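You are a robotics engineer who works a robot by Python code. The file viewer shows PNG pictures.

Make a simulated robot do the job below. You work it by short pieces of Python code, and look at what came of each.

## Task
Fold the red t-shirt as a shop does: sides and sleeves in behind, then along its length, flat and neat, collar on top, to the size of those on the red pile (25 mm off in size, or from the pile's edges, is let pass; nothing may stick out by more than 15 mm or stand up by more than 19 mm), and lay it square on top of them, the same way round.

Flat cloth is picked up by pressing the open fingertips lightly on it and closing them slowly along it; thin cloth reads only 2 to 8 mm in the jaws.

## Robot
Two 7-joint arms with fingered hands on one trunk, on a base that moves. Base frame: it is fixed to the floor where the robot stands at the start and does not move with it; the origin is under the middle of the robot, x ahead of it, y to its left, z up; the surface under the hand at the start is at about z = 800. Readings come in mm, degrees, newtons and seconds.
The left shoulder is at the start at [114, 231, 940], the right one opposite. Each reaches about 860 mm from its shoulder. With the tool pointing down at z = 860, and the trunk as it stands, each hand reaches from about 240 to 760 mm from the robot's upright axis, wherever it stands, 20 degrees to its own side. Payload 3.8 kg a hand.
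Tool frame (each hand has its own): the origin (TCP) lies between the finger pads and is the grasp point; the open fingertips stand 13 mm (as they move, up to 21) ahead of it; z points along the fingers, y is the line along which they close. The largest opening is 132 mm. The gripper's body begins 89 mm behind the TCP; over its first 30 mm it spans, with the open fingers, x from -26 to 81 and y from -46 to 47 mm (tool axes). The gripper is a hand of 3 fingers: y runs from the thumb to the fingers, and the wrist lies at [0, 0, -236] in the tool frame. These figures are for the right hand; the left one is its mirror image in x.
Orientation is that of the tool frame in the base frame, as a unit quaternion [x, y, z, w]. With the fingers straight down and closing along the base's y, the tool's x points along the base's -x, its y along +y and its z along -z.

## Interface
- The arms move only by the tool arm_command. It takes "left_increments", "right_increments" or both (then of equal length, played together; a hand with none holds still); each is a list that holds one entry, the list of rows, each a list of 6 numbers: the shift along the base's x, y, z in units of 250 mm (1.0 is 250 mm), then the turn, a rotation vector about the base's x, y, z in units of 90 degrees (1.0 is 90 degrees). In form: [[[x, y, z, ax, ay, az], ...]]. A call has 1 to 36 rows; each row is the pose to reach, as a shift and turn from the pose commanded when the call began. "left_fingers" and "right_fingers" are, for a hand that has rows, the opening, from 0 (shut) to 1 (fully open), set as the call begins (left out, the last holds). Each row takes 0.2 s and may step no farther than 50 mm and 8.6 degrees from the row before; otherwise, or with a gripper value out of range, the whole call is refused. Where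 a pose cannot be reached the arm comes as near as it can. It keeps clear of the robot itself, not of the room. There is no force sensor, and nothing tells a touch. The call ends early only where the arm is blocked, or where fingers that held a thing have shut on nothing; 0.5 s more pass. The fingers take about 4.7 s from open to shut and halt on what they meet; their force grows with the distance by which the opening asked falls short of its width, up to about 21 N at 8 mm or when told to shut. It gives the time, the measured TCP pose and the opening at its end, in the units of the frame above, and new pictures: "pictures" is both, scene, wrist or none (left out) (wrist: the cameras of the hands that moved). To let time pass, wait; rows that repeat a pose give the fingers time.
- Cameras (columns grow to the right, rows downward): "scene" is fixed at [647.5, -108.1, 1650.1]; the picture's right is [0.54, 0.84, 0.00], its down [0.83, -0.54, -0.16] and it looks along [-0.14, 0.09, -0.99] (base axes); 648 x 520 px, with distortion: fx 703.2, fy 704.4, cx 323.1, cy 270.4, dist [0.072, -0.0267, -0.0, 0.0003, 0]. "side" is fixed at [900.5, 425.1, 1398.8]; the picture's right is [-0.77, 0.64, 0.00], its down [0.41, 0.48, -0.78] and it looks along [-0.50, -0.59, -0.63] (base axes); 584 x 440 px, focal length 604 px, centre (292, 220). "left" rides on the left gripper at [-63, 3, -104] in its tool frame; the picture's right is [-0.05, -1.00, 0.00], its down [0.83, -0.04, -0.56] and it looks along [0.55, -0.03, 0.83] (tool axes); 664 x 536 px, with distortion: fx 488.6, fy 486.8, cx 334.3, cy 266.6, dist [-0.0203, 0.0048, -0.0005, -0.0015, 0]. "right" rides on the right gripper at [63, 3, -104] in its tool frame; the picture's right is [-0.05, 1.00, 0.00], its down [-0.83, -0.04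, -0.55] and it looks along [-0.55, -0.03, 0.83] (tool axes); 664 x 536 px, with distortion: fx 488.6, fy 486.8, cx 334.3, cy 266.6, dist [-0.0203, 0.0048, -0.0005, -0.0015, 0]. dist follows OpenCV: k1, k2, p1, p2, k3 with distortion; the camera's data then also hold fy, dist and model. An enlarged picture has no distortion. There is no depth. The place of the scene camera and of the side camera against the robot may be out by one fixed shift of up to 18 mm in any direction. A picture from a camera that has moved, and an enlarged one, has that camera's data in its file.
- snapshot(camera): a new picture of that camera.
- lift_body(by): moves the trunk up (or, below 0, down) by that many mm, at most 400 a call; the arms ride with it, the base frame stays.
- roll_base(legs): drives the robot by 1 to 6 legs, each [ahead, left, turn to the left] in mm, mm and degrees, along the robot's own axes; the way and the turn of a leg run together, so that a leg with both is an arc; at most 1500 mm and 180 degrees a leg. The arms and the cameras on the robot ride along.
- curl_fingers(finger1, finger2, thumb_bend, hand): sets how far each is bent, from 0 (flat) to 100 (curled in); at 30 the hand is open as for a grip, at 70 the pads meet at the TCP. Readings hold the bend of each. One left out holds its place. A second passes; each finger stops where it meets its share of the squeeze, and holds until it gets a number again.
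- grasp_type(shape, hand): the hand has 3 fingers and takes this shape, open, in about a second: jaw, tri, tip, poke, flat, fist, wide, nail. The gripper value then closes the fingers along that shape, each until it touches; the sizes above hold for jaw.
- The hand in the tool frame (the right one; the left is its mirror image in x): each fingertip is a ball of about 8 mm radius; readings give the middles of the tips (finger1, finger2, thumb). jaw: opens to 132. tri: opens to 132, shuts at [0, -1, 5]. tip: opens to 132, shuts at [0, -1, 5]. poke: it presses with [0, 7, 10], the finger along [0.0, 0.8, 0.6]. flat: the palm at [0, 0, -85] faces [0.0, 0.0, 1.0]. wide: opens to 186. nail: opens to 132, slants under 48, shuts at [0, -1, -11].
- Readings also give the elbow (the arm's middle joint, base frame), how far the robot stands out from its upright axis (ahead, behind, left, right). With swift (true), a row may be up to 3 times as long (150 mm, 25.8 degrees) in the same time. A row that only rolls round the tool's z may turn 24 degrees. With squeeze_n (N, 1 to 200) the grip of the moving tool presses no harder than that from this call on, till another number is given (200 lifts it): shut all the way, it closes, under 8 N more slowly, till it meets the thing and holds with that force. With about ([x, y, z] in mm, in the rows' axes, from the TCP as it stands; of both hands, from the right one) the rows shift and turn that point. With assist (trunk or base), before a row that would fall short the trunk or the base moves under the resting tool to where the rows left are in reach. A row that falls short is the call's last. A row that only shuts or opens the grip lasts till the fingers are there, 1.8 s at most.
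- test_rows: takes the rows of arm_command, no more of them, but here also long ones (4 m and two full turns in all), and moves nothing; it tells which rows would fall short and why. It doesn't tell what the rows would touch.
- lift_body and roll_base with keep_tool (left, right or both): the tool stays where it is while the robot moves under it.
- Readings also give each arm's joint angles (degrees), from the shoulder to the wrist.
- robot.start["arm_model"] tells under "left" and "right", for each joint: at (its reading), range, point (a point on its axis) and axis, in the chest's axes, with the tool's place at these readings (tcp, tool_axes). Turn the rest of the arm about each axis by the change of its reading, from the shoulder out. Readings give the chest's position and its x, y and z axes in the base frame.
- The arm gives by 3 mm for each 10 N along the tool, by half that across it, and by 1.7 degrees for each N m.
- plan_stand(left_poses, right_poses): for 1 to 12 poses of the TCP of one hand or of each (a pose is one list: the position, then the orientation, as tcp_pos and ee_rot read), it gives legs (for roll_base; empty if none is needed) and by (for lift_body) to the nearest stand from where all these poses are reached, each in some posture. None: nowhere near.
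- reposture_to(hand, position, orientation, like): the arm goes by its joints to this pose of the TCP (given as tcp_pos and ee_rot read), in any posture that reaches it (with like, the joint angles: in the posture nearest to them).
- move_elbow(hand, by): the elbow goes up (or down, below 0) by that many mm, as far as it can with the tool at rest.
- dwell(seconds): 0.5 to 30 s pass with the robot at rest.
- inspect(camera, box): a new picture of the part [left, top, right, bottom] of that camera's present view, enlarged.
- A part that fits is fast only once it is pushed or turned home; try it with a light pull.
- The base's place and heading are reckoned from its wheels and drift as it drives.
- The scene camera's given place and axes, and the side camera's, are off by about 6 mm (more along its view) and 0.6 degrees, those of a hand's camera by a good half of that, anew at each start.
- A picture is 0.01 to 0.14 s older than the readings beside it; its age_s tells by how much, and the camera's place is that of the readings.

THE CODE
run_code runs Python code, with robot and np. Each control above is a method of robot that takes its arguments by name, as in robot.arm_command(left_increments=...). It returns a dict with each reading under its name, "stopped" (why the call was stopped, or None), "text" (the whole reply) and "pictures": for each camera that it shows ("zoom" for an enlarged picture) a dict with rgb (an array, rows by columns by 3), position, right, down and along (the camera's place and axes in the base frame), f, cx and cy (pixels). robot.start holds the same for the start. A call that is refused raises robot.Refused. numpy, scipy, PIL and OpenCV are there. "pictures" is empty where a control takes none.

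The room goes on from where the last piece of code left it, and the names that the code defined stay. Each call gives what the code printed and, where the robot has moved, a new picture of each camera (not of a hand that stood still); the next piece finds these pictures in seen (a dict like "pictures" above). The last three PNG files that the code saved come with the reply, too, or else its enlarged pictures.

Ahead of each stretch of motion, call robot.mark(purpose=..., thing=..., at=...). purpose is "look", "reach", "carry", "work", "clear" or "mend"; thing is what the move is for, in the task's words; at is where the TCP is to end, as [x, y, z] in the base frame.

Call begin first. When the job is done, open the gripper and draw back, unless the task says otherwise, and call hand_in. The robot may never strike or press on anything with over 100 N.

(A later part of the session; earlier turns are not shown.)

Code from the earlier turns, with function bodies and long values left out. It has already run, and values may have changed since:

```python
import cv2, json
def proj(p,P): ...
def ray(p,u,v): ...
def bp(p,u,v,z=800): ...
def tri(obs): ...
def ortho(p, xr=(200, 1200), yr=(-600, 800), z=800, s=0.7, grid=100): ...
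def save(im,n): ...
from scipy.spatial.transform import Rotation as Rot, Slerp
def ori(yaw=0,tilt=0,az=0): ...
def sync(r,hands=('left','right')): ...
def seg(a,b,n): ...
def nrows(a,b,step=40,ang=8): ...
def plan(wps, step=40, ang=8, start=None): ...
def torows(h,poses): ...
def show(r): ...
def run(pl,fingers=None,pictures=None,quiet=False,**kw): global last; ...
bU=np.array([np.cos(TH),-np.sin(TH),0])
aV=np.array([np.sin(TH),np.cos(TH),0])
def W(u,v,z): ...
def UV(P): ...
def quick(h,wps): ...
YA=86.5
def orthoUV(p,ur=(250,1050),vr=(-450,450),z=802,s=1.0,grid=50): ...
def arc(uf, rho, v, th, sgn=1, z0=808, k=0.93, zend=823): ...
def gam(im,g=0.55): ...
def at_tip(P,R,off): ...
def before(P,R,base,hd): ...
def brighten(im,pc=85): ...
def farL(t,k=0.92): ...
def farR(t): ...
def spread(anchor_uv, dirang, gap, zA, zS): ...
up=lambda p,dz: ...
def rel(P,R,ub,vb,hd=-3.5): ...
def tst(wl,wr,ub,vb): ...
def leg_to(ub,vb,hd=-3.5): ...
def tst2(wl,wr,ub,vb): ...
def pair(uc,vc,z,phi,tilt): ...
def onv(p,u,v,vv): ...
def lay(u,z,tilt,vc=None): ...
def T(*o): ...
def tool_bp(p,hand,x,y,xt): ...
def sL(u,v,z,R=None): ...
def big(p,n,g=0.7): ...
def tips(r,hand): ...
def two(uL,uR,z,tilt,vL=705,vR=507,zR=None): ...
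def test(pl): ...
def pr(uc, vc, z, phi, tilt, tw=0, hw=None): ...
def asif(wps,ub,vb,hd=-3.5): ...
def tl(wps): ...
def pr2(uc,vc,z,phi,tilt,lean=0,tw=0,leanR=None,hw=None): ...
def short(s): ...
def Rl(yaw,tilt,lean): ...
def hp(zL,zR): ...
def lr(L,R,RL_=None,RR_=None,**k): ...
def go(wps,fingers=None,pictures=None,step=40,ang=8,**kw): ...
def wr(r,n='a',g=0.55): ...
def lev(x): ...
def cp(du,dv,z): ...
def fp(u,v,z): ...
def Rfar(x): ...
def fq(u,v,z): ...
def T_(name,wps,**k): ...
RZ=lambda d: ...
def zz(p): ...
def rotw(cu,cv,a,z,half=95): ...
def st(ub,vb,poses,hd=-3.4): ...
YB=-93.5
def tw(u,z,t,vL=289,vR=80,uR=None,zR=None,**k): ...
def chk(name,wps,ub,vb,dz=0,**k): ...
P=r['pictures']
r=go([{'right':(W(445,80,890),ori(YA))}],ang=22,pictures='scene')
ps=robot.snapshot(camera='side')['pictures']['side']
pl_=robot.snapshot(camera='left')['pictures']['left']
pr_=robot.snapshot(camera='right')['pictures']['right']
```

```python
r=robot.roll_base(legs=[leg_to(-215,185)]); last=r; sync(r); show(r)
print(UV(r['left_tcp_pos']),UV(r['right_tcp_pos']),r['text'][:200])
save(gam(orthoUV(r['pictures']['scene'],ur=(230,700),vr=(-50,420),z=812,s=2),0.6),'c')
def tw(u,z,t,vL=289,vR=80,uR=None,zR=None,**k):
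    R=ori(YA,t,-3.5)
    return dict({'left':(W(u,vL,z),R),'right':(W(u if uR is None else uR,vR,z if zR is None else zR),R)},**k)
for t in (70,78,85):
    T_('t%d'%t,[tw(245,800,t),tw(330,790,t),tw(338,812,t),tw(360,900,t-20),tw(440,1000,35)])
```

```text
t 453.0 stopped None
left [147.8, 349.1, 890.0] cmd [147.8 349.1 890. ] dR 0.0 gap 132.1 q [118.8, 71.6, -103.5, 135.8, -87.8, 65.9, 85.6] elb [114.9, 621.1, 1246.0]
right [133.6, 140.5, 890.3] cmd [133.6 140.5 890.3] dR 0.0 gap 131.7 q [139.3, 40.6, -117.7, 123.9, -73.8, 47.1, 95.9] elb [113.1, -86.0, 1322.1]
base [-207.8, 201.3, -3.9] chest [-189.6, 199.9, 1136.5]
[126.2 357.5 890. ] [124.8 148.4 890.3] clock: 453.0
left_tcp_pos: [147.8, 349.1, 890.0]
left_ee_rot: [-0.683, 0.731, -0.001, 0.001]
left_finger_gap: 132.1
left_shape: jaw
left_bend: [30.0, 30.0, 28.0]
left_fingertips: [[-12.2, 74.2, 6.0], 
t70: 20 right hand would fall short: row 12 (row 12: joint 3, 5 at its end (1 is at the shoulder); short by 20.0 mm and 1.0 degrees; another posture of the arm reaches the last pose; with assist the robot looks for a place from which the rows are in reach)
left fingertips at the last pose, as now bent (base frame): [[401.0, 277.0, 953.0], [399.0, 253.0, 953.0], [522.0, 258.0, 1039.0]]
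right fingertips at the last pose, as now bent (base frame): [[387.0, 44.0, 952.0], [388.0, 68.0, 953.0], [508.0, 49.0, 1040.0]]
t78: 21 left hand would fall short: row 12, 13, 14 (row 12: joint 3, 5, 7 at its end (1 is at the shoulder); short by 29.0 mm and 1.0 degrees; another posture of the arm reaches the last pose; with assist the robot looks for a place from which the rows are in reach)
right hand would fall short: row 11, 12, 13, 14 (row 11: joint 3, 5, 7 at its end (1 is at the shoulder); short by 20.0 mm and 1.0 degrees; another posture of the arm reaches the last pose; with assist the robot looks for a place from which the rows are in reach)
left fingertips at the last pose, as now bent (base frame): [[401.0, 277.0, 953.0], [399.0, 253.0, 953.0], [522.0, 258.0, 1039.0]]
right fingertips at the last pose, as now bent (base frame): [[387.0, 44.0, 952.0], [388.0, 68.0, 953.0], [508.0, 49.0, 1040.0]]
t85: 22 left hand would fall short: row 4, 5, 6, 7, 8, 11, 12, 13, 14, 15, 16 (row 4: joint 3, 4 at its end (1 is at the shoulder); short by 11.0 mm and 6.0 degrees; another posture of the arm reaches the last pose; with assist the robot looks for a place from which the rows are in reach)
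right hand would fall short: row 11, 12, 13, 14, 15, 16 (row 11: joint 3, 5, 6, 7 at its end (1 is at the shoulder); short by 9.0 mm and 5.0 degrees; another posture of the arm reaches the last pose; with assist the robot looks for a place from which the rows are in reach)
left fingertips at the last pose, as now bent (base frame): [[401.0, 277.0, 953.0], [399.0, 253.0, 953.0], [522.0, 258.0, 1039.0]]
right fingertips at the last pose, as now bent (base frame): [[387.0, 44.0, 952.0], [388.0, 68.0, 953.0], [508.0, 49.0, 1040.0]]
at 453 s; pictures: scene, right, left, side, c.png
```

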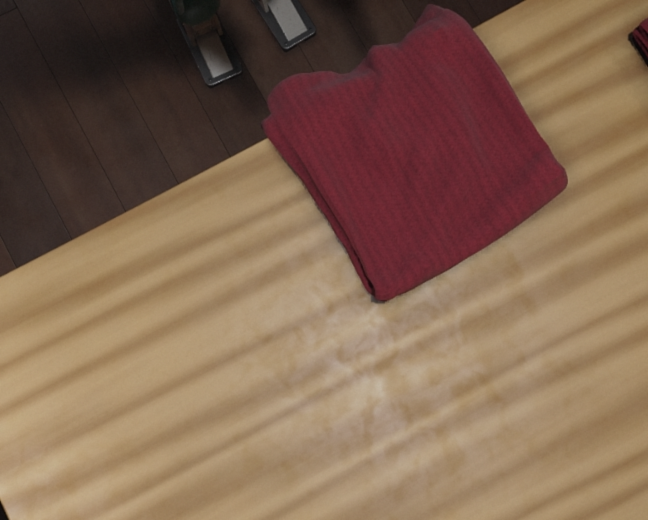

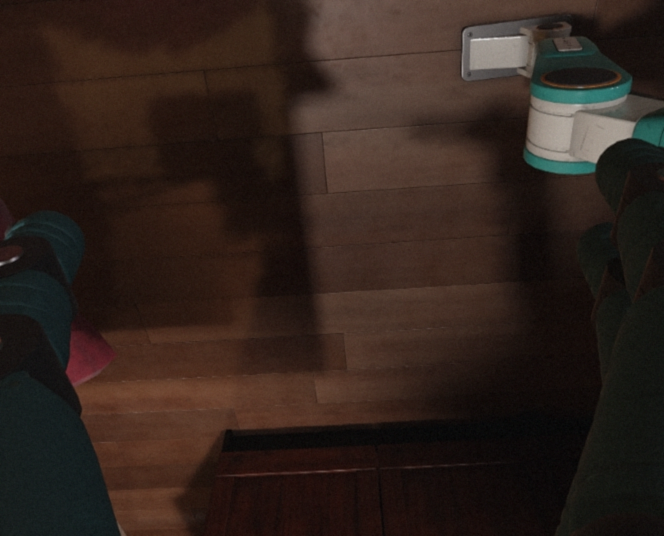

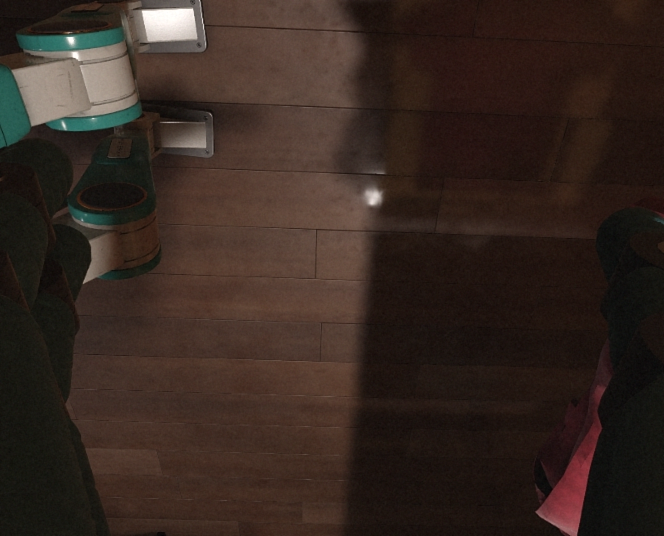

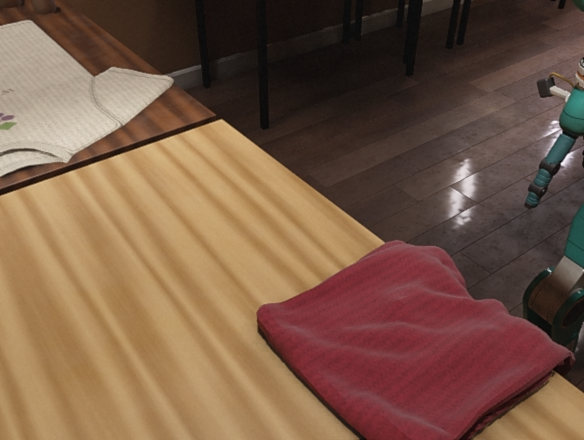

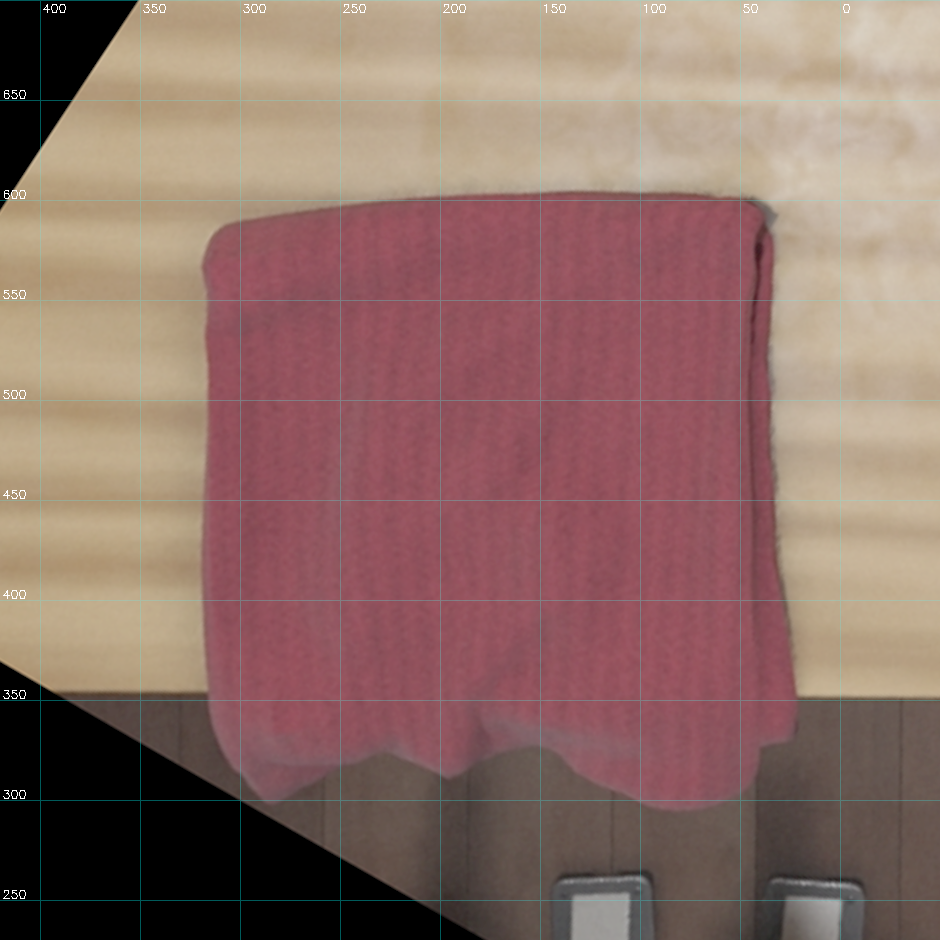

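```python
pr_=robot.snapshot(camera='right')['pictures']['right']
print('furniture foot',UV(bp(pr_,230,430,0)),UV(bp(pr_,540,418,0)))
r=go([tw(215,800,66)],pictures='both',step=30,ang=7)
P=r['pictures']; GL,GR,GS=P['left'],P['right'],P['scene']
save(gam(np.hstack([np.rot90(GL['rgb'],1),np.rot90(GR['rgb'],-1)]),0.5),'a')
```

```text
furniture foot [ 530.1 1354.9    0. ] [-444.5 1359.6    0. ]
t 455.7 stopped None
left [232.6, 275.0, 800.6] cmd [232.2 275.3 800. ] dR 0.3 gap 132.1 q [111.1, 17.0, -139.7, 128.3, -163.8, 106.5, 164.8] elb [187.9, 363.0, 1130.0]
right [219.8, 66.8, 800.2] cmd [219.5  66.7 800. ] dR 0.2 gap 131.7 q [112.1, 16.3, -141.3, 128.5, -163.8, 105.7, 166.6] elb [163.3, -6.0, 1133.9]
base [-208.1, 201.4, -3.9] chest [-189.2, 199.9, 1136.1]
at 456 s; pictures: scene, right, left, side, a.png
```

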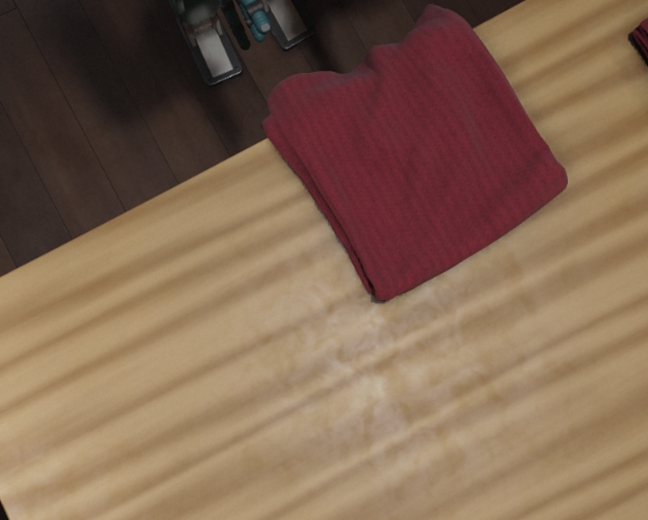

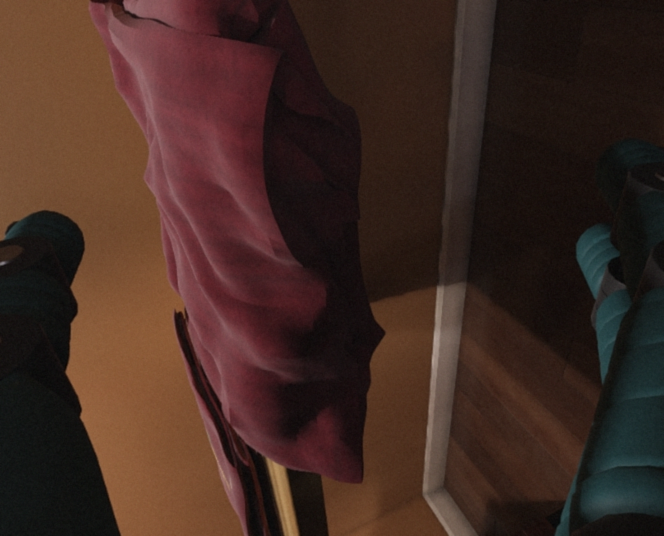

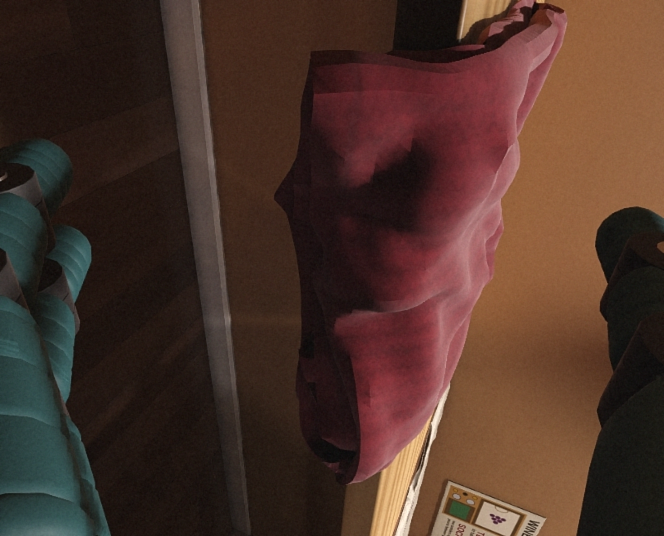

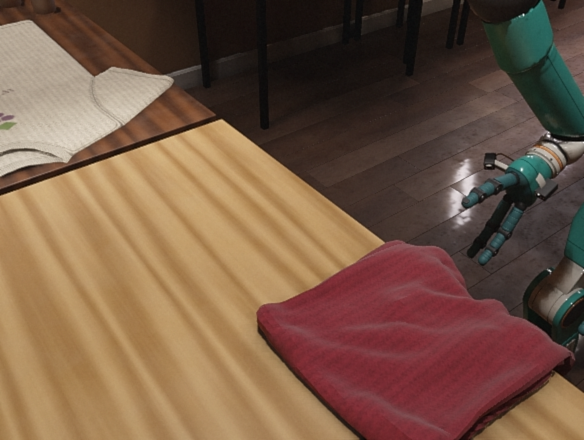

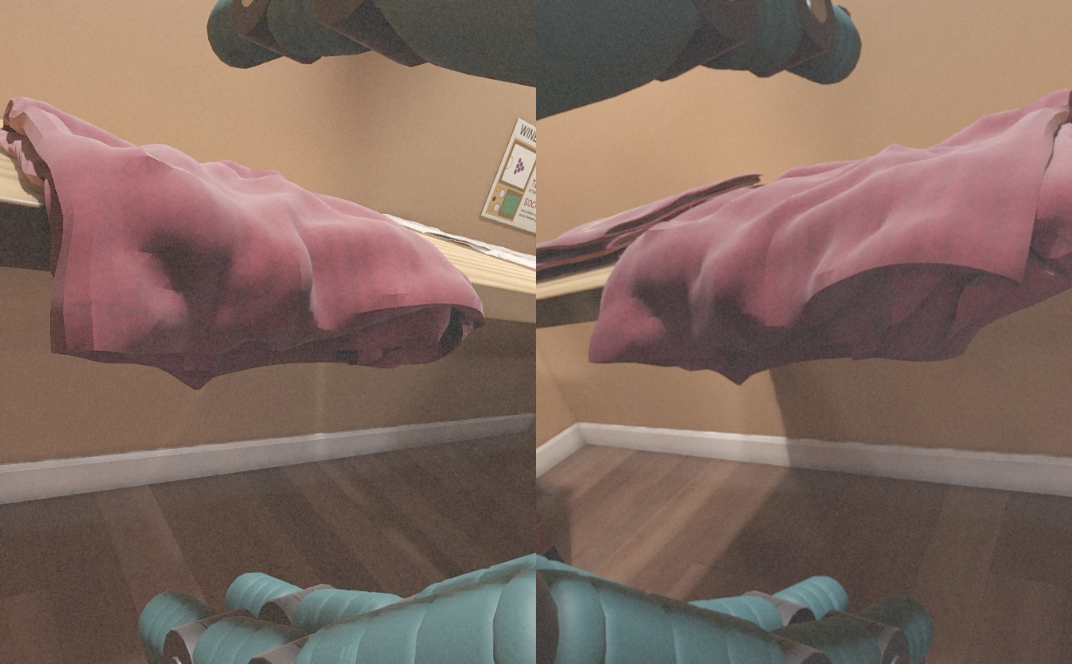

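```python
for k,(a,b) in {'collar tipL':((274,197),(385,333)),'hem cornerL':((311,51),(362,482)),'hem cornerR':((354,484),(280,50)),'flapR inner':((302,345),(358,220)),'collar tipR':((297,385),(360,125)),'hem mid':((330,318),(300,265))}.items():
    X,e=tri([(GL,*a),(GR,*b)]); print(k,UV(X),np.round(e,1))
def onu(p,x,y,u):
    d=ray(p,x,y);o=np.asarray(p['position']); return UV(o+d*(u-o@bU)/(d@bU))
for u in (345,352,360):
    print(u,'L top',onu(GL,460,20,u),onu(GL,378,500,u),'L bottom',onu(GL,394,30,u),onu(GL,343,510,u),'R top',onu(GR,290,480,u),'R bot',onu(GR,324,500,u))
zl=robot.inspect(camera='left',box=[250,0,580,260])['pictures']['zoom']
zr=robot.inspect(camera='right',box=[80,0,410,260])['pictures']['zoom']
save(gam(np.hstack([np.rot90(zl['rgb'],1),np.rot90(zr['rgb'],-1)]),0.4),'a')
print(UV(GL['position']),UV(GR['position']),tips(last,'left'),tips(last,'right'))
```

```text
collar tipL [332.6 233.9 716.9] [1.4 1.4]
hem cornerL [291.8 318.9 756.4] [0.9 0.9]
hem cornerR [305.4  48.2 783.8] [4.6 4.6]
flapR inner [325.2 139.6 738.8] [0.8 0.8]
collar tipR [333.2  92.  732.1] [1.2 1.2]
hem mid [331.9 164.3 762.6] [8.9 8.9]
345 L top [345.  328.6 797.1] [345.  -21.8 799.6] L bottom [345.  321.8 769.4] [345.  -58.2 771.3] R top [345.  365.7 794.8] R bot [345.  412.8 769. ]
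352 L top [352.  327.8 795.8] [352.  -33.4 798.4] L bottom [352.  320.9 767.3] [352.  -71.  769.2] R top [352.  376.5 793.5] R bot [352.  425.1 766.8]
360 L top [360.  327.  794.4] [360.  -46.7 797. ] L bottom [360.  319.8 764.8] [360.  -85.6 766.8] R top [360.  388.9 791.9] R bot [360.  439.2 764.4]
[120.3 352.4 838.2] [119.1  16.2 837.7] [array([191.4, 299.9, 731.3]), array([190.2, 276.6, 730.9]), array([250.5, 288.5, 867. ])] [array([191.7,  68.5, 729.4]), array([190.5,  92.1, 730.5]), array([248.9,  79.8, 867.2])]
at 456 s; pictures: a.png
```

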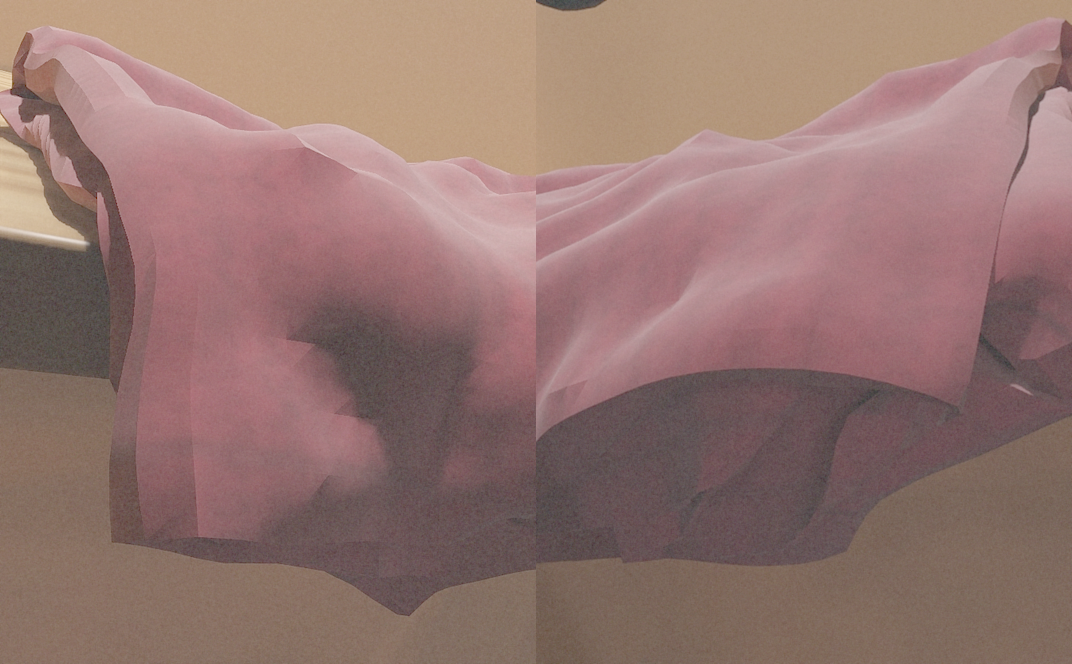

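```python
for hd in ('left','right'):
    r=robot.curl_fingers(finger1=70,finger2=70,thumb_bend=8,hand=hd); last=r
    print(hd,r[hd+'_fingertips'],r[hd+'_bend'],tips(r,hd))
zs=robot.inspect(camera='side',box=[440,130,584,280])['pictures']['zoom']
zc=robot.inspect(camera='scene',box=[190,0,330,110])['pictures']['zoom']
ims=[]
for p in (zs,zc):
    im=gam(p['rgb'],0.5).copy()
    for t_ in tips(r,'right'):
        x,y=proj(p,W(*t_)[None])[0]; cv2.circle(im,(int(x),int(y)),4,(255,255,0),1)
    ims.append(im)
save(ims[0],'a'); save(ims[1],'b')
pl_=robot.snapshot(camera='left')['pictures']['left']; big(pl_,'c',0.5)
```

```text
left [[-12.2, 27.3, 10.7], [11.7, 27.2, 11.2], [0.5, -93.3, -6.9]] [57.0, 57.0, 31.0] [array([213.9, 300.9, 770.8]), array([214.4, 277. , 770.7]), array([246.6, 287.9, 888.2])]
right [[12.0, 22.8, 9.1], [-11.9, 21.2, 9.7], [-0.7, -93.0, -8.3]] [59.0, 60.0, 31.0] [array([214.2,  68.1, 775.4]), array([215.4,  92. , 776.6]), array([245.5,  80.9, 888.2])]
at 458 s; pictures: scene, right, left, side, a.png, b.png, c.png
```

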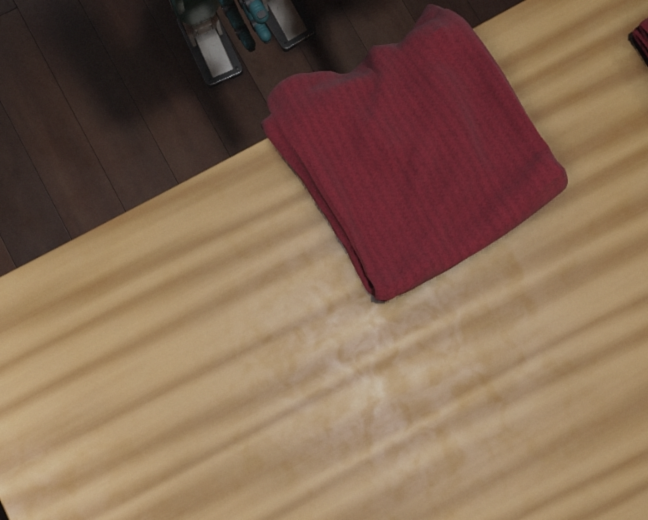

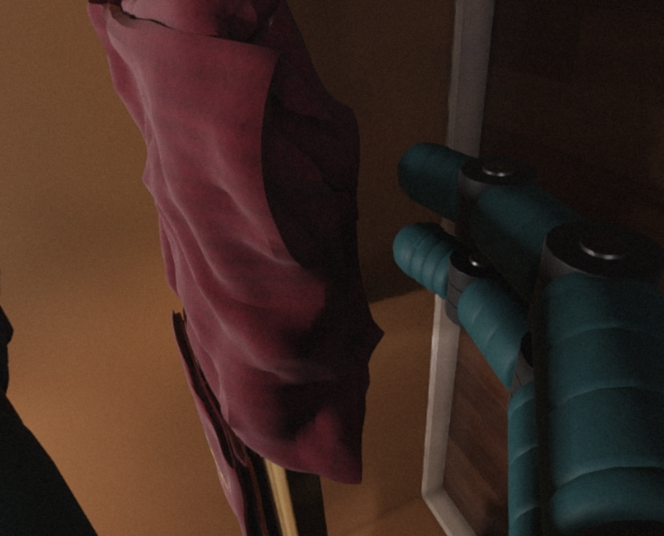

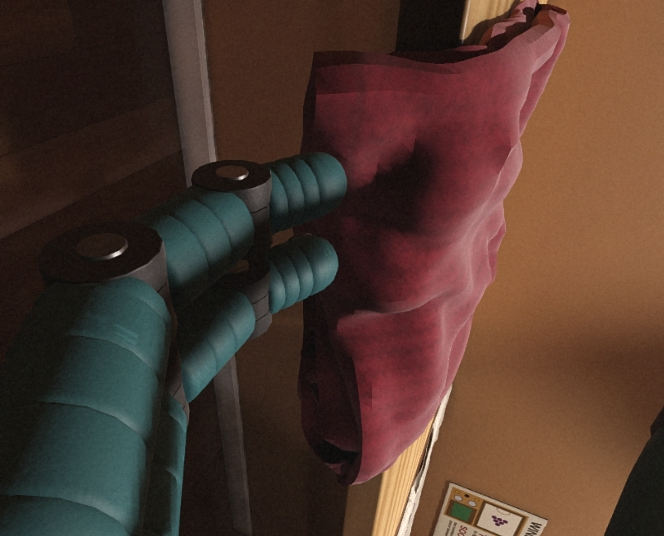

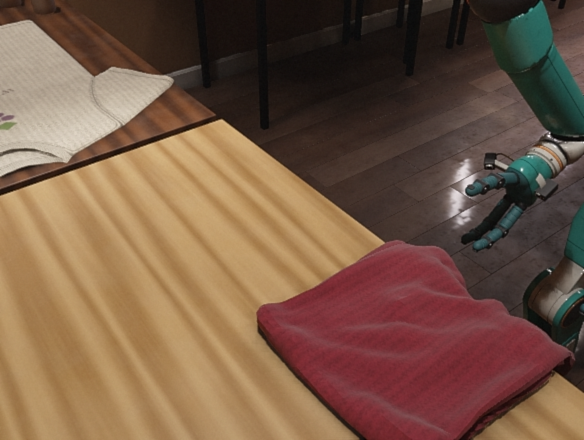

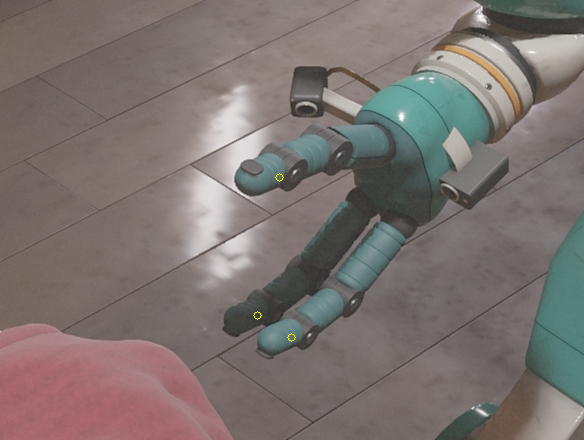

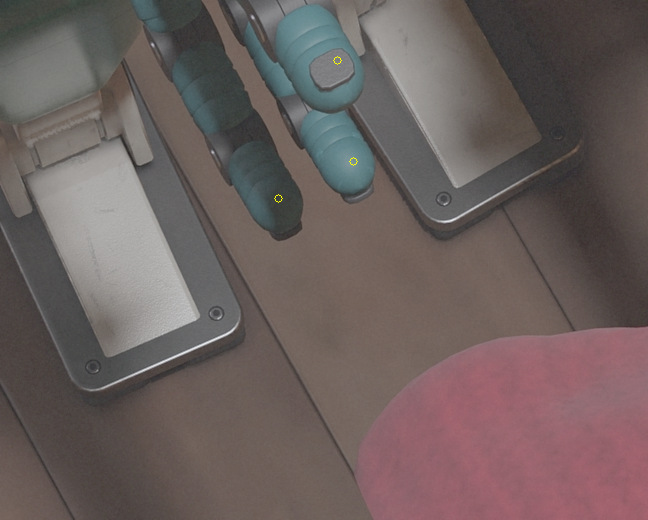

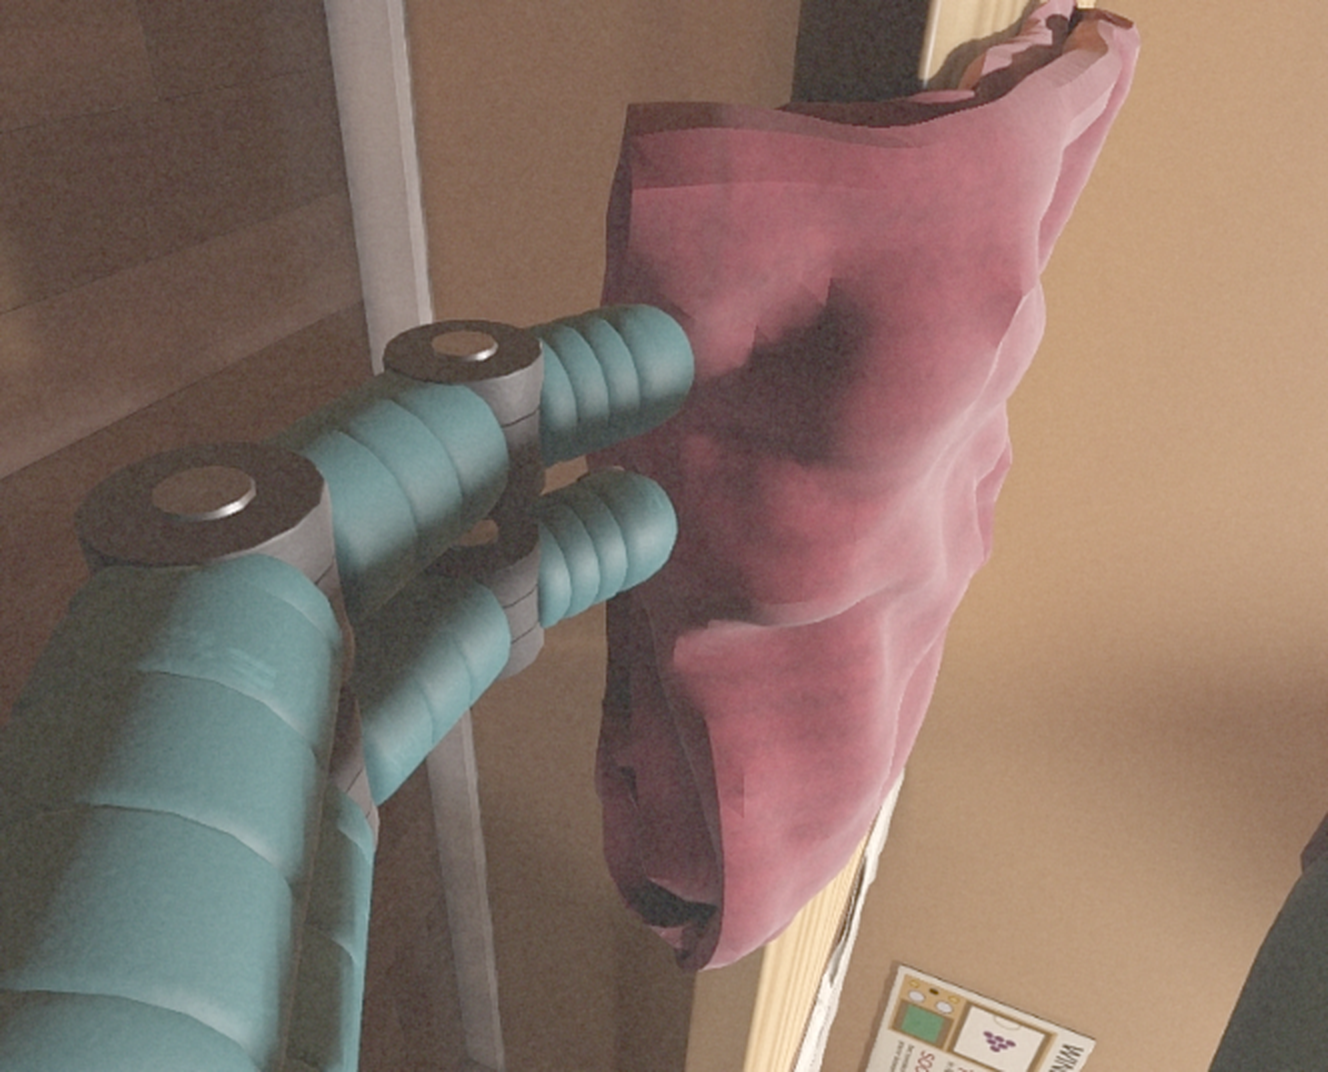

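```python
r=robot.dwell(seconds=0.5); last=r
for hd in ('left','right'): print(hd,r[hd+'_fingertips'],r[hd+'_bend'],tips(r,hd))
off={hd:(np.array(r[hd+'_fingertips'][0])+np.array(r[hd+'_fingertips'][1]))/2 for hd in('left','right')}
def hk(uL,zL,t,vL=291,vR=72,uR=None,zR=None,**k):
    R=ori(YA,t,-3.5)
    return dict({'left':at_tip(W(uL,vL,zL),R,off['left']),'right':at_tip(W(uL if uR is None else uR,vR,zL if zR is None else zR),R,off['right'])},**k)
for t in (66,70,75,80):
    T_('t%d'%t,[hk(270,725,t,zR=715),hk(352,725,t,zR=715),hk(352,742,t,zR=738),hk(325,768,t),hk(333,797,t-6),hk(333,812,t-12),tw(370,900,40,291,72),tw(440,1000,30,291,72)],step=25)
```

```text
left [[-11.9, 7.8, 5.9], [11.9, 8.6, 6.9], [0.6, -95.2, -9.6]] [70.0, 69.0, 31.0] [array([217.4, 300.6, 790.6]), array([218. , 276.8, 789.4]), array([244.9, 287.8, 891. ])]
right [[12.5, 8.8, 5.9], [-12.2, 8.1, 6.4], [0.0, -95.5, -7.9]] [70.0, 70.0, 23.0] [array([217. ,  67.6, 789.5]), array([217.8,  92.3, 789.9]), array([246.9,  80.2, 890.4])]
t66: 23 left hand would fall short: row 6, 7, 8, 9 (row 6: joint 3, 5 at its end (1 is at the shoulder); short by 21.0 mm and 1.0 degrees; another posture of the arm reaches the last pose; with assist the robot looks for a place from which the rows are in reach)
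right hand would fall short: row 3, 4, 5, 6, 7, 8, 9, 10, 11 (row 3: joint 3, 5 at its end (1 is at the shoulder); short by 12.0 mm and 0.0 degrees; another posture of the arm reaches the last pose; with assist the robot looks for a place from which the rows are in reach)
left fingertips at the last pose, as now bent (base frame): [[454.0, 276.0, 991.0], [452.0, 252.0, 990.0], [536.0, 259.0, 1056.0]]
right fingertips at the last pose, as now bent (base frame): [[439.0, 33.0, 991.0], [441.0, 57.0, 991.0], [523.0, 40.0, 1055.0]]
t70: 23 left hand would fall short: row 4, 5, 6, 7, 8, 9, 10 (row 4: joint 3, 5 at its end (1 is at the shoulder); short by 12.0 mm and 1.0 degrees; another posture of the arm reaches the last pose; with assist the robot looks for a place from which the rows are in reach)
right hand would fall short: row 3, 4, 5, 6, 7, 8, 9, 10, 11, 12 (row 3: joint 3, 5, 7 at its end (1 is at the shoulder); short by 22.0 mm and 1.0 degrees; another posture of the arm reaches the last pose; with assist the robot looks for a place from which the rows are in reach)
left fingertips at the last pose, as now bent (base frame): [[454.0, 276.0, 991.0], [452.0, 252.0, 990.0], [536.0, 259.0, 1056.0]]
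right fingertips at the last pose, as now bent (base frame): [[439.0, 33.0, 991.0], [441.0, 57.0, 991.0], [523.0, 40.0, 1055.0]]
t75: 23 left hand would fall short: row 3, 4, 5, 6, 7, 8, 9, 10, 11, 12 (row 3: joint 3, 5, 7 at its end (1 is at the shoulder); short by 8.0 mm and 1.0 degrees; another posture of the arm reaches the last pose; with assist the robot looks for a place from which the rows are in reach)
right hand would fall short: row 3, 4, 5, 6, 7, 8, 9, 10, 11, 12, 13 (row 3: joint 3, 5, 7 at its end (1 is at the shoulder); short by 24.0 mm and 2.0 degrees; another posture of the arm reaches the last pose; with assist the robot looks for a place from which the rows are in reach)
left fingertips at the last pose, as now bent (base frame): [[454.0, 276.0, 991.0], [452.0, 252.0, 990.0], [536.0, 259.0, 1056.0]]
right fingertips at the last pose, as now bent (base frame): [[439.0, 33.0, 991.0], [441.0, 57.0, 991.0], [523.0, 40.0, 1055.0]]
t80: 23 left hand would fall short: row 3, 4, 5, 6, 7, 8, 9, 10, 11, 12, 13 (row 3: joint 3, 5, 7 at its end (1 is at the shoulder); short by 16.0 mm and 3.0 degrees; another posture of the arm reaches the last pose; with assist the robot looks for a place from which the rows are in reach)
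right hand would fall short: row 2, 3, 4, 5, 6, 7, 8, 9, 10, 11, 12, 13 (row 2: joint 3, 5, 7 at its end (1 is at the shoulder); short by 11.0 mm and 2.0 degrees; another posture of the arm reaches the last pose; with assist the robot looks for a place from which the rows are in reach)
left fingertips at the last pose, as now bent (base frame): [[454.0, 276.0, 991.0], [452.0, 252.0, 990.0], [536.0, 259.0, 1056.0]]
right fingertips at the last pose, as now bent (base frame): [[439.0, 33.0, 991.0], [441.0, 57.0, 991.0], [523.0, 40.0, 1055.0]]
at 459 s; pictures: scene, right, side
```

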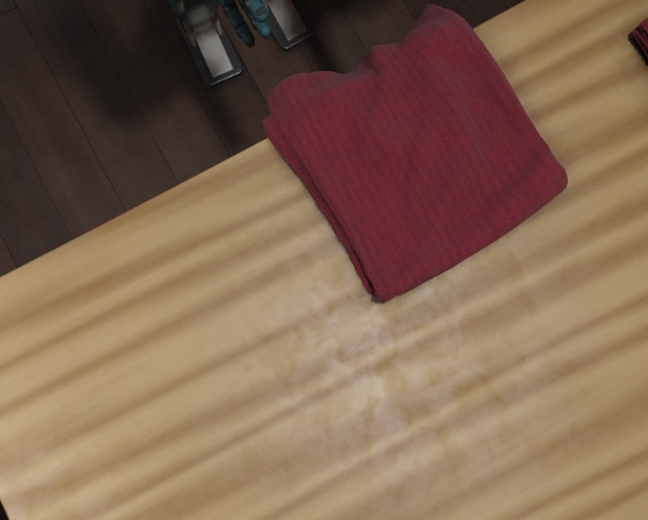

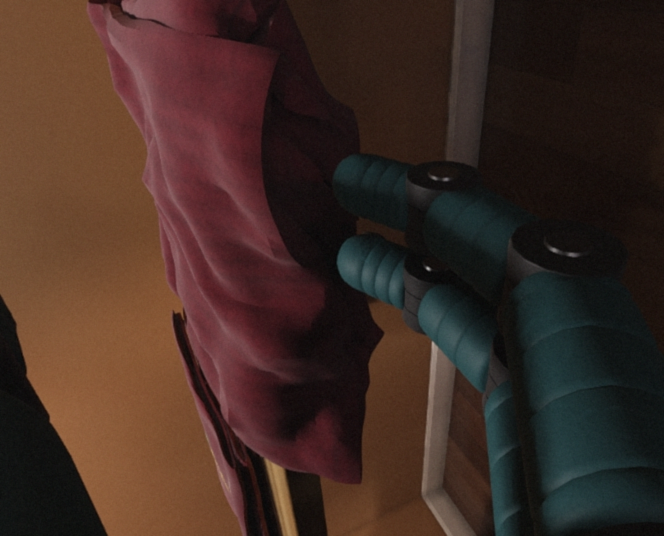

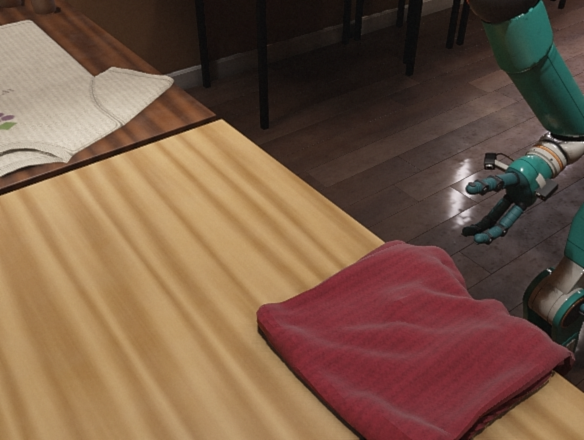

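```python
from scipy.optimize import least_squares
AM=robot.start['arm_model']
def fk(hd,q):
    m=AM[hd]; R=np.eye(3); t=np.zeros(3); pts=[]
    for i in range(7):
        a=np.array(m['axis'][i]);a=a/np.linalg.norm(a); p=np.array(m['point'][i]); Ri=Rot.from_rotvec(a*np.radians(q[i]-m['at'][i])).as_matrix()
        pts.append(R@p+t); t=R@(p-Ri@p)+t; R=R@Ri
    return R@np.array(m['tcp'])+t, R@np.array(m['tool_axes']).T, pts
C0=np.array(last['chest position']); A0=np.array(last['chest axes']).T
for hd in('left','right'):
    p,R,pts=fk(hd,last[hd+'_joint angles']); print(hd,C0+A0@p,last[hd+'_tcp_pos'],np.degrees((Rot.from_matrix(A0@R)*Rot.from_quat(last[hd+'_ee_rot']).inv()).magnitude()),C0+A0@pts[3],last[hd+'_elbow'])
def sols(hd,P,Rr,C=None,A=None,n=40,seed=0):
    C=C0 if C is None else C; A=A0 if A is None else A
    pt=A.T@(P-C); Rt=A.T@Rr.as_matrix(); rg=np.array(AM[hd]['range']); out=[]; rs=np.random.RandomState(seed)
    def f(q):
        p,R,_=fk(hd,q); return np.r_[p-pt,200*Rot.from_matrix(R@Rt.T).as_rotvec()]
    for k in range(n):
        s=least_squares(f,rs.uniform(rg[:,0]*.9+rg[:,1]*.1,rg[:,0]*.1+rg[:,1]*.9),bounds=(rg[:,0],rg[:,1]),max_nfev=40)
        if s.cost<1: out.append((np.round(s.x),UV(C+A@fk(hd,s.x)[2][3])))
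    return sorted(out,key=lambda o:o[1][2])
w=hk(352,728,78)
for o in sols('left',*w['left'],n=30): print(o[0],o[1])
```

```text
left [232.49355007 274.90279282 800.27032055] [232.4, 275.0, 800.1] 0.10879826977294106 [ 187.60596537  362.59256194 1130.09906855] [187.9, 363.0, 1130.0]
right [219.77909155  66.34528995 799.72252431] [219.7, 66.8, 799.9] 0.12189113115145818 [ 162.73920702   -6.93359333 1134.0068155 ] [163.0, -6.8, 1133.9]
[  20.    5.  -24.   93.  -60.  -33. -113.] [-143.2  438.3  806.2]
[  17.   -4.  -15.   93.  -60.  -24. -124.] [-163.6  394.5  806.9]
[  15.  -13.   -6.   93.  -53.  -15. -140.] [-175.7  348.9  815.2]
[ 15. -15.  -4.  93. 130.  14.  35.] [-177.1  340.   817.7]
[ 15. -19.  -0.  93. 139.  11.  22.] [-178.9  322.4  823.4]
[  15.  -21.    2.   93.  -31.   -9. -171.] [-179.3  309.6  828.2]
[ 31.  23. -45.  94. -54. -52. -95.] [-74.1 517.  832.1]
[ 33.  24. -48.  94. -53. -54. -93.] [-64.6 523.7 837.4]
[ 41.  31. -60.  94. -48. -63. -84.] [-22.5 544.4 863.7]
[ 56.  36. -80.  95. -39. -75. -71.] [ 42.6 551.4 913.8]
at 459 s; pictures: none, as the robot has not moved
```

```python
def Rg(hd,t,psi):
    # tilt forward t about v, after an in-plane turn psi about the closing axis (wrist outward)
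    s=1 if hd=='left' else -1
    return Rot.from_rotvec(-aV*np.radians(t))*Rot.from_rotvec(-s*bU*np.radians(psi))*ori(YA)
for hd in('left','right'): print(hd,np.round([Rg(hd,70,30).apply([0,0,1])@x for x in (bU,aV,np.array([0,0,1]))],2),np.round([Rg(hd,70,30).apply([0,1,0])@x for x in (bU,aV,np.array([0,0,1]))],2))
def hk(uL,zL,t,psi,vL=291,vR=72,uR=None,zR=None,**k):
    return dict({'left':at_tip(W(uL,vL,zL),Rg('left',t,psi),off['left']),'right':at_tip(W(uL if uR is None else uR,vR,zL if zR is None else zR),Rg('right',t,psi),off['right'])},**k)
def T2(name,wps,**k):
    pl=plan(wps,**k); n=len(pl['left']); m=int(np.ceil(n/36)); a={h_+'_increments':torows(h_,pl[h_][::-1][::m][::-1]) for h_ in pl}
    t=robot.test_rows(**a)['text']; print(name,n,'|',' || '.join(x[:130] for x in t.split('\n') if 'fingertips' not in x))
for psi in (15,25,35,45):
  for t in (66,75,85):
    T2('psi%d t%d'%(psi,t),[hk(250,730,t,psi),hk(352,728,t,psi),hk(352,742,t,psi),hk(325,768,t,psi),hk(333,797,t,psi),hk(333,812,t-5,psi),hk(370,900,45,psi),hk(440,1000,30,psi)],step=30)
```

```text
left [ 0.81 -0.5  -0.3 ] [-0.34  0.   -0.94]
right [ 0.81  0.5  -0.3 ] [-0.34 -0.   -0.94]
psi15 t66 22 | left hand would fall short: row 1, 2, 3, 4, 5, 6, 7, 8, 9, 10, 11, 12, 13, 14, 15, 16, 17, 18, 19 (row 1: joint 3, 5, 7 at its end || right hand would fall short: row 1, 2, 3, 4, 5, 6, 7, 8, 9, 10, 11, 12, 13, 14, 15, 16, 17, 18, 19, 20 (row 1: joint 3, 5, 7 at it
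psi15 t75 22 | left hand would fall short: row 1, 2, 3, 4, 5, 6, 7, 8, 9, 10, 11, 12, 13, 14, 15, 16, 17, 18, 19, 20 (row 1: joint 3, 5, 7 at its || right hand would fall short: row 1, 2, 3, 4, 5, 6, 7, 8, 9, 10, 11, 12, 13, 14, 15, 16, 17, 18, 19, 20 (row 1: joint 3, 5, 7 at it
psi15 t85 24 | left hand would fall short: row 1, 2, 3, 4, 5, 6, 7, 8, 9, 10, 11, 12, 13, 14, 15, 16, 17, 18, 19, 20, 21, 22 (row 1: joint 3, 5,  || right hand would fall short: row 1, 2, 3, 4, 5, 6, 7, 8, 9, 10, 11, 12, 13, 14, 15, 16, 17, 18, 19, 20, 21, 22 (row 1: joint 3, 5,
psi25 t66 23 | left hand would fall short: row 1, 2, 3, 4, 5, 6, 7, 8, 9, 10, 11, 12, 13, 14, 15, 16, 17, 18, 19, 20, 21, 22, 23 (row 1: joint 3, || right hand would fall short: row 1, 2, 3, 4, 5, 6, 7, 8, 9, 10, 11, 12, 13, 14, 15, 16, 17, 18, 19, 20, 21, 22, 23 (row 1: joint 3
psi25 t75 23 | left hand would fall short: row 1, 2, 3, 4, 5, 6, 7, 8, 9, 10, 11, 12, 13, 14, 15, 16, 17, 18, 19, 20, 21, 22, 23 (row 1: joint 3, || right hand would fall short: row 1, 2, 3, 4, 5, 6, 7, 8, 9, 10, 11, 12, 13, 14, 15, 16, 17, 18, 19, 20, 21, 22, 23 (row 1: joint 3
psi25 t85 24 | left hand would fall short: row 1, 2, 3, 4, 5, 6, 7, 8, 9, 10, 11, 12, 13, 14, 15, 16, 17, 18, 19, 20, 21, 22, 23, 24 (row 1: join || right hand would fall short: row 1, 2, 3, 4, 5, 6, 7, 8, 9, 10, 11, 12, 13, 14, 15, 16, 17, 18, 19, 20, 21, 22, 23, 24 (row 1: joi
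psi35 t66 24 | left hand would fall short: row 1, 2, 3, 4, 5, 6, 7, 8, 9, 10, 11, 12, 13, 14, 15, 16, 17, 18, 19, 20, 21, 22, 23, 24 (row 1: join || right hand would fall short: row 1, 2, 3, 4, 5, 6, 7, 8, 9, 10, 11, 12, 13, 14, 15, 16, 17, 18, 19, 20, 21, 22, 23, 24 (row 1: joi
psi35 t75 24 | left hand would fall short: row 1, 2, 3, 4, 5, 6, 7, 8, 9, 10, 11, 12, 13, 14, 15, 16, 17, 18, 19, 20, 21, 22, 23, 24 (row 1: join || right hand would fall short: row 1, 2, 3, 4, 5, 6, 7, 8, 9, 10, 11, 12, 13, 14, 15, 16, 17, 18, 19, 20, 21, 22, 23, 24 (row 1: joi
psi35 t85 25 | left hand would fall short: row 1, 2, 3, 4, 5, 6, 7, 8, 9, 10, 11, 12, 13, 14, 15, 16, 17, 18, 19, 20, 21, 22, 23, 24, 25 (row 1:  || right hand would fall short: row 1, 2, 3, 4, 5, 6, 7, 8, 9, 10, 11, 12, 13, 14, 15, 16, 17, 18, 19, 20, 21, 22, 23, 24, 25 (row 1:
psi45 t66 25 | left hand would fall short: row 1, 2, 3, 4, 5, 6, 7, 8, 9, 10, 11, 12, 13, 14, 15, 16, 17, 18, 19, 20, 21, 22, 23, 24, 25 (row 1:  || right hand would fall short: row 1, 2, 3, 4, 5, 6, 7, 8, 9, 10, 11, 12, 13, 14, 15, 16, 17, 18, 19, 20, 21, 22, 23, 24, 25 (row 1:
psi45 t75 25 | left hand would fall short: row 1, 2, 3, 4, 5, 6, 7, 8, 9, 10, 11, 12, 13, 14, 15, 16, 17, 18, 19, 20, 21, 22, 23, 24, 25 (row 1:  || right hand would fall short: row 1, 2, 3, 4, 5, 6, 7, 8, 9, 10, 11, 12, 13, 14, 15, 16, 17, 18, 19, 20, 21, 22, 23, 24, 25 (row 1:
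psi45 t85 27 | left hand would fall short: row 1, 2, 3, 4, 5, 6, 7, 8, 9, 10, 11, 12, 13, 14, 15, 16, 17, 18, 19, 20, 21, 22, 23, 24, 25, 26, 27  || right hand would fall short: row 1, 2, 3, 4, 5, 6, 7, 8, 9, 10, 11, 12, 13, 14, 15, 16, 17, 18, 19, 20, 21, 22, 23, 24, 25, 26, 27
at 459 s; pictures: scene, side
```

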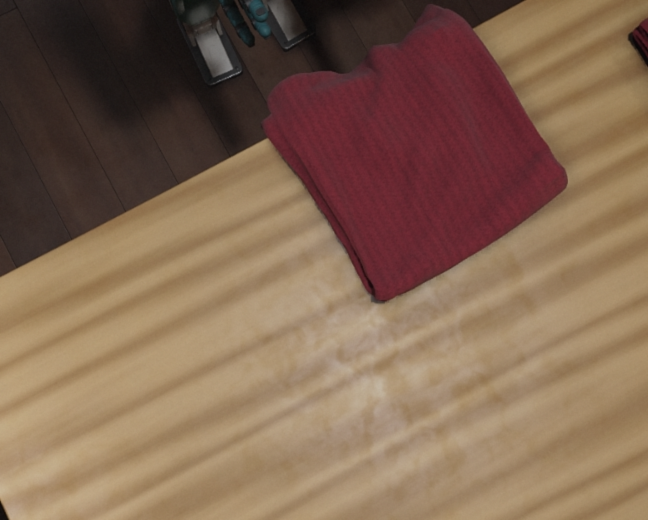

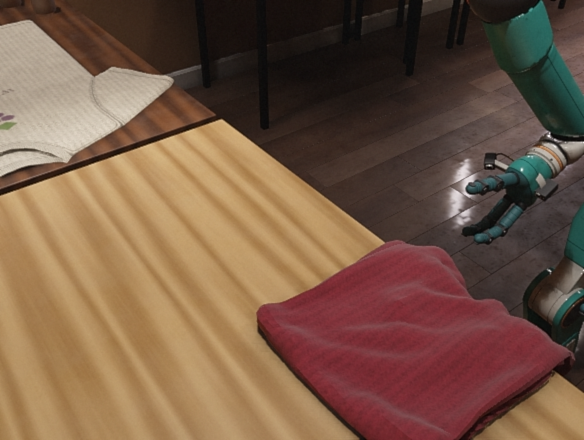

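```python
print(robot.start['chest position'],robot.start['chest axes'])
def track(hd,q0,poses,C=None,A=None,w=0.02):
    # follow poses from q0, least joint change + mild centring; report q
    C=C0 if C is None else C; A=A0 if A is None else A
    rg=np.array(AM[hd]['range']); mid=rg.mean(1); hw=(rg[:,1]-rg[:,0])/2; q=np.clip(np.array(q0,float),rg[:,0]+1e-3,rg[:,1]-1e-3); out=[]
    for P,Rr in poses:
        pt=A.T@(P-C); Rt=A.T@Rr.as_matrix(); qp=q.copy()
        def f(q):
            p,R,_=fk(hd,q); return np.r_[p-pt,200*Rot.from_matrix(R@Rt.T).as_rotvec(),w*(q-qp),0.6*((q-mid)/hw)**3]
        s=least_squares(f,q,bounds=(rg[:,0],rg[:,1]),max_nfev=30); q=s.x
        out.append((np.round(q),round(float(np.linalg.norm(f(q)[:6])),1),UV(C+A@fk(hd,q)[2][3])))
    return out
wps=[hk(217,790,66,0),hk(270,730,75,0),hk(352,728,80,0),hk(325,768,80,0),hk(333,812,75,0),hk(370,900,45,0),hk(440,1000,30,0),hk(440,1100,10,0)]
pl=plan(wps,step=45,ang=9)
for q0 in ([35,25,-50,125,-50,-55,-90],[15,10,-20,125,-60,-30,-110]):
    o=track('left',q0,pl['left'])
    for x,(P,Rr) in list(zip(o,pl['left']))[::2]: print(UV(P),x[0],x[1],x[2])
    print()
```

```text
[70.6, -0.1, 925.0] [[0.7975, 0.0, -0.6033], [0.0, 1.0, 0.0], [0.6033, 0.0, 0.7975]]
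[214.5 291.  800.1] [  25.   31.  -54.  129.  -39.  -80. -113.] 0.0 [-109.1  564.3  840.6]
[265.9 291.  739.6] [ 27.  29. -55. 108. -52. -65. -95.] 0.0 [-99.3 554.1 838.3]
[347.1 291.  737.2] [ 36.  27. -53.  93. -55. -57. -87.] 0.0 [-50.8 531.1 845.2]
[320.1 291.  777.2] [ 33.  29. -52. 105. -51. -63. -95.] 0.0 [-63.4 547.6 846.6]
[328.9 291.  821.6] [  37.   31.  -49.  113.  -37.  -69. -106.] 0.0 [-39.2 554.3 859.8]
[350.1 291.  866. ] [  49.   33.  -42.  118.   -8.  -84. -119.] 0.0 [ 21.7 547.9 894.2]
[371.3 291.  910.3] [  62.   33.  -35.  113.   17.  -97. -125.] 0.0 [ 83.2 531.7 947.6]
[419.7 291.  976.5] [  79.   34.  -33.   95.   36. -100. -129.] 0.0 [ 136.5  510.1 1030.1]
[ 444.9  291.  1042.3] [  97.   34.  -36.   72.   52. -104. -136.] 0.0 [ 163.7  477.7 1120.2]
[ 447.   291.  1107.7] [ 116.   28.  -42.   38.   63. -108. -150.] 0.0 [ 162.2  412.2 1216.6]

[214.5 291.  800.1] [   8.   12.  -37.  128.  -41.  -61. -135.] 0.0 [-216.4  480.6  811.2]
[265.9 291.  739.6] [  12.   13.  -35.  107.  -58.  -45. -112.] 0.0 [-189.2  485.6  809.8]
[347.1 291.  737.2] [  24.   13.  -33.   92.  -63.  -40. -100.] 0.0 [-118.7  475.3  812.4]
[320.1 291.  777.2] [  21.   16.  -35.  104.  -56.  -47. -109.] 0.0 [-132.6  493.5  813.5]
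[328.9 291.  821.6] [  27.   19.  -36.  113.  -40.  -58. -121.] 0.0 [-97.  507.3 823.1]
[350.1 291.  866. ] [  41.   22.  -31.  118.  -13.  -81. -134.] 0.0 [-17.4 504.5 852.5]
[371.3 291.  910.3] [  57.   23.  -25.  112.    8.  -99. -137.] 0.0 [ 61.4 490.6 906.5]
[419.7 291.  976.5] [  75.   26.  -23.   95.   26. -106. -138.] 0.0 [129.  477.6 995.3]
[ 444.9  291.  1042.3] [  93.   28.  -26.   72.   42. -109. -141.] 0.0 [ 163.8  456.9 1096. ]
[ 447.   291.  1107.7] [ 114.   26.  -33.   37.   53. -111. -152.] 0.0 [ 163.7  404.5 1206.7]
at 459 s; pictures: none, as the robot has not moved
```

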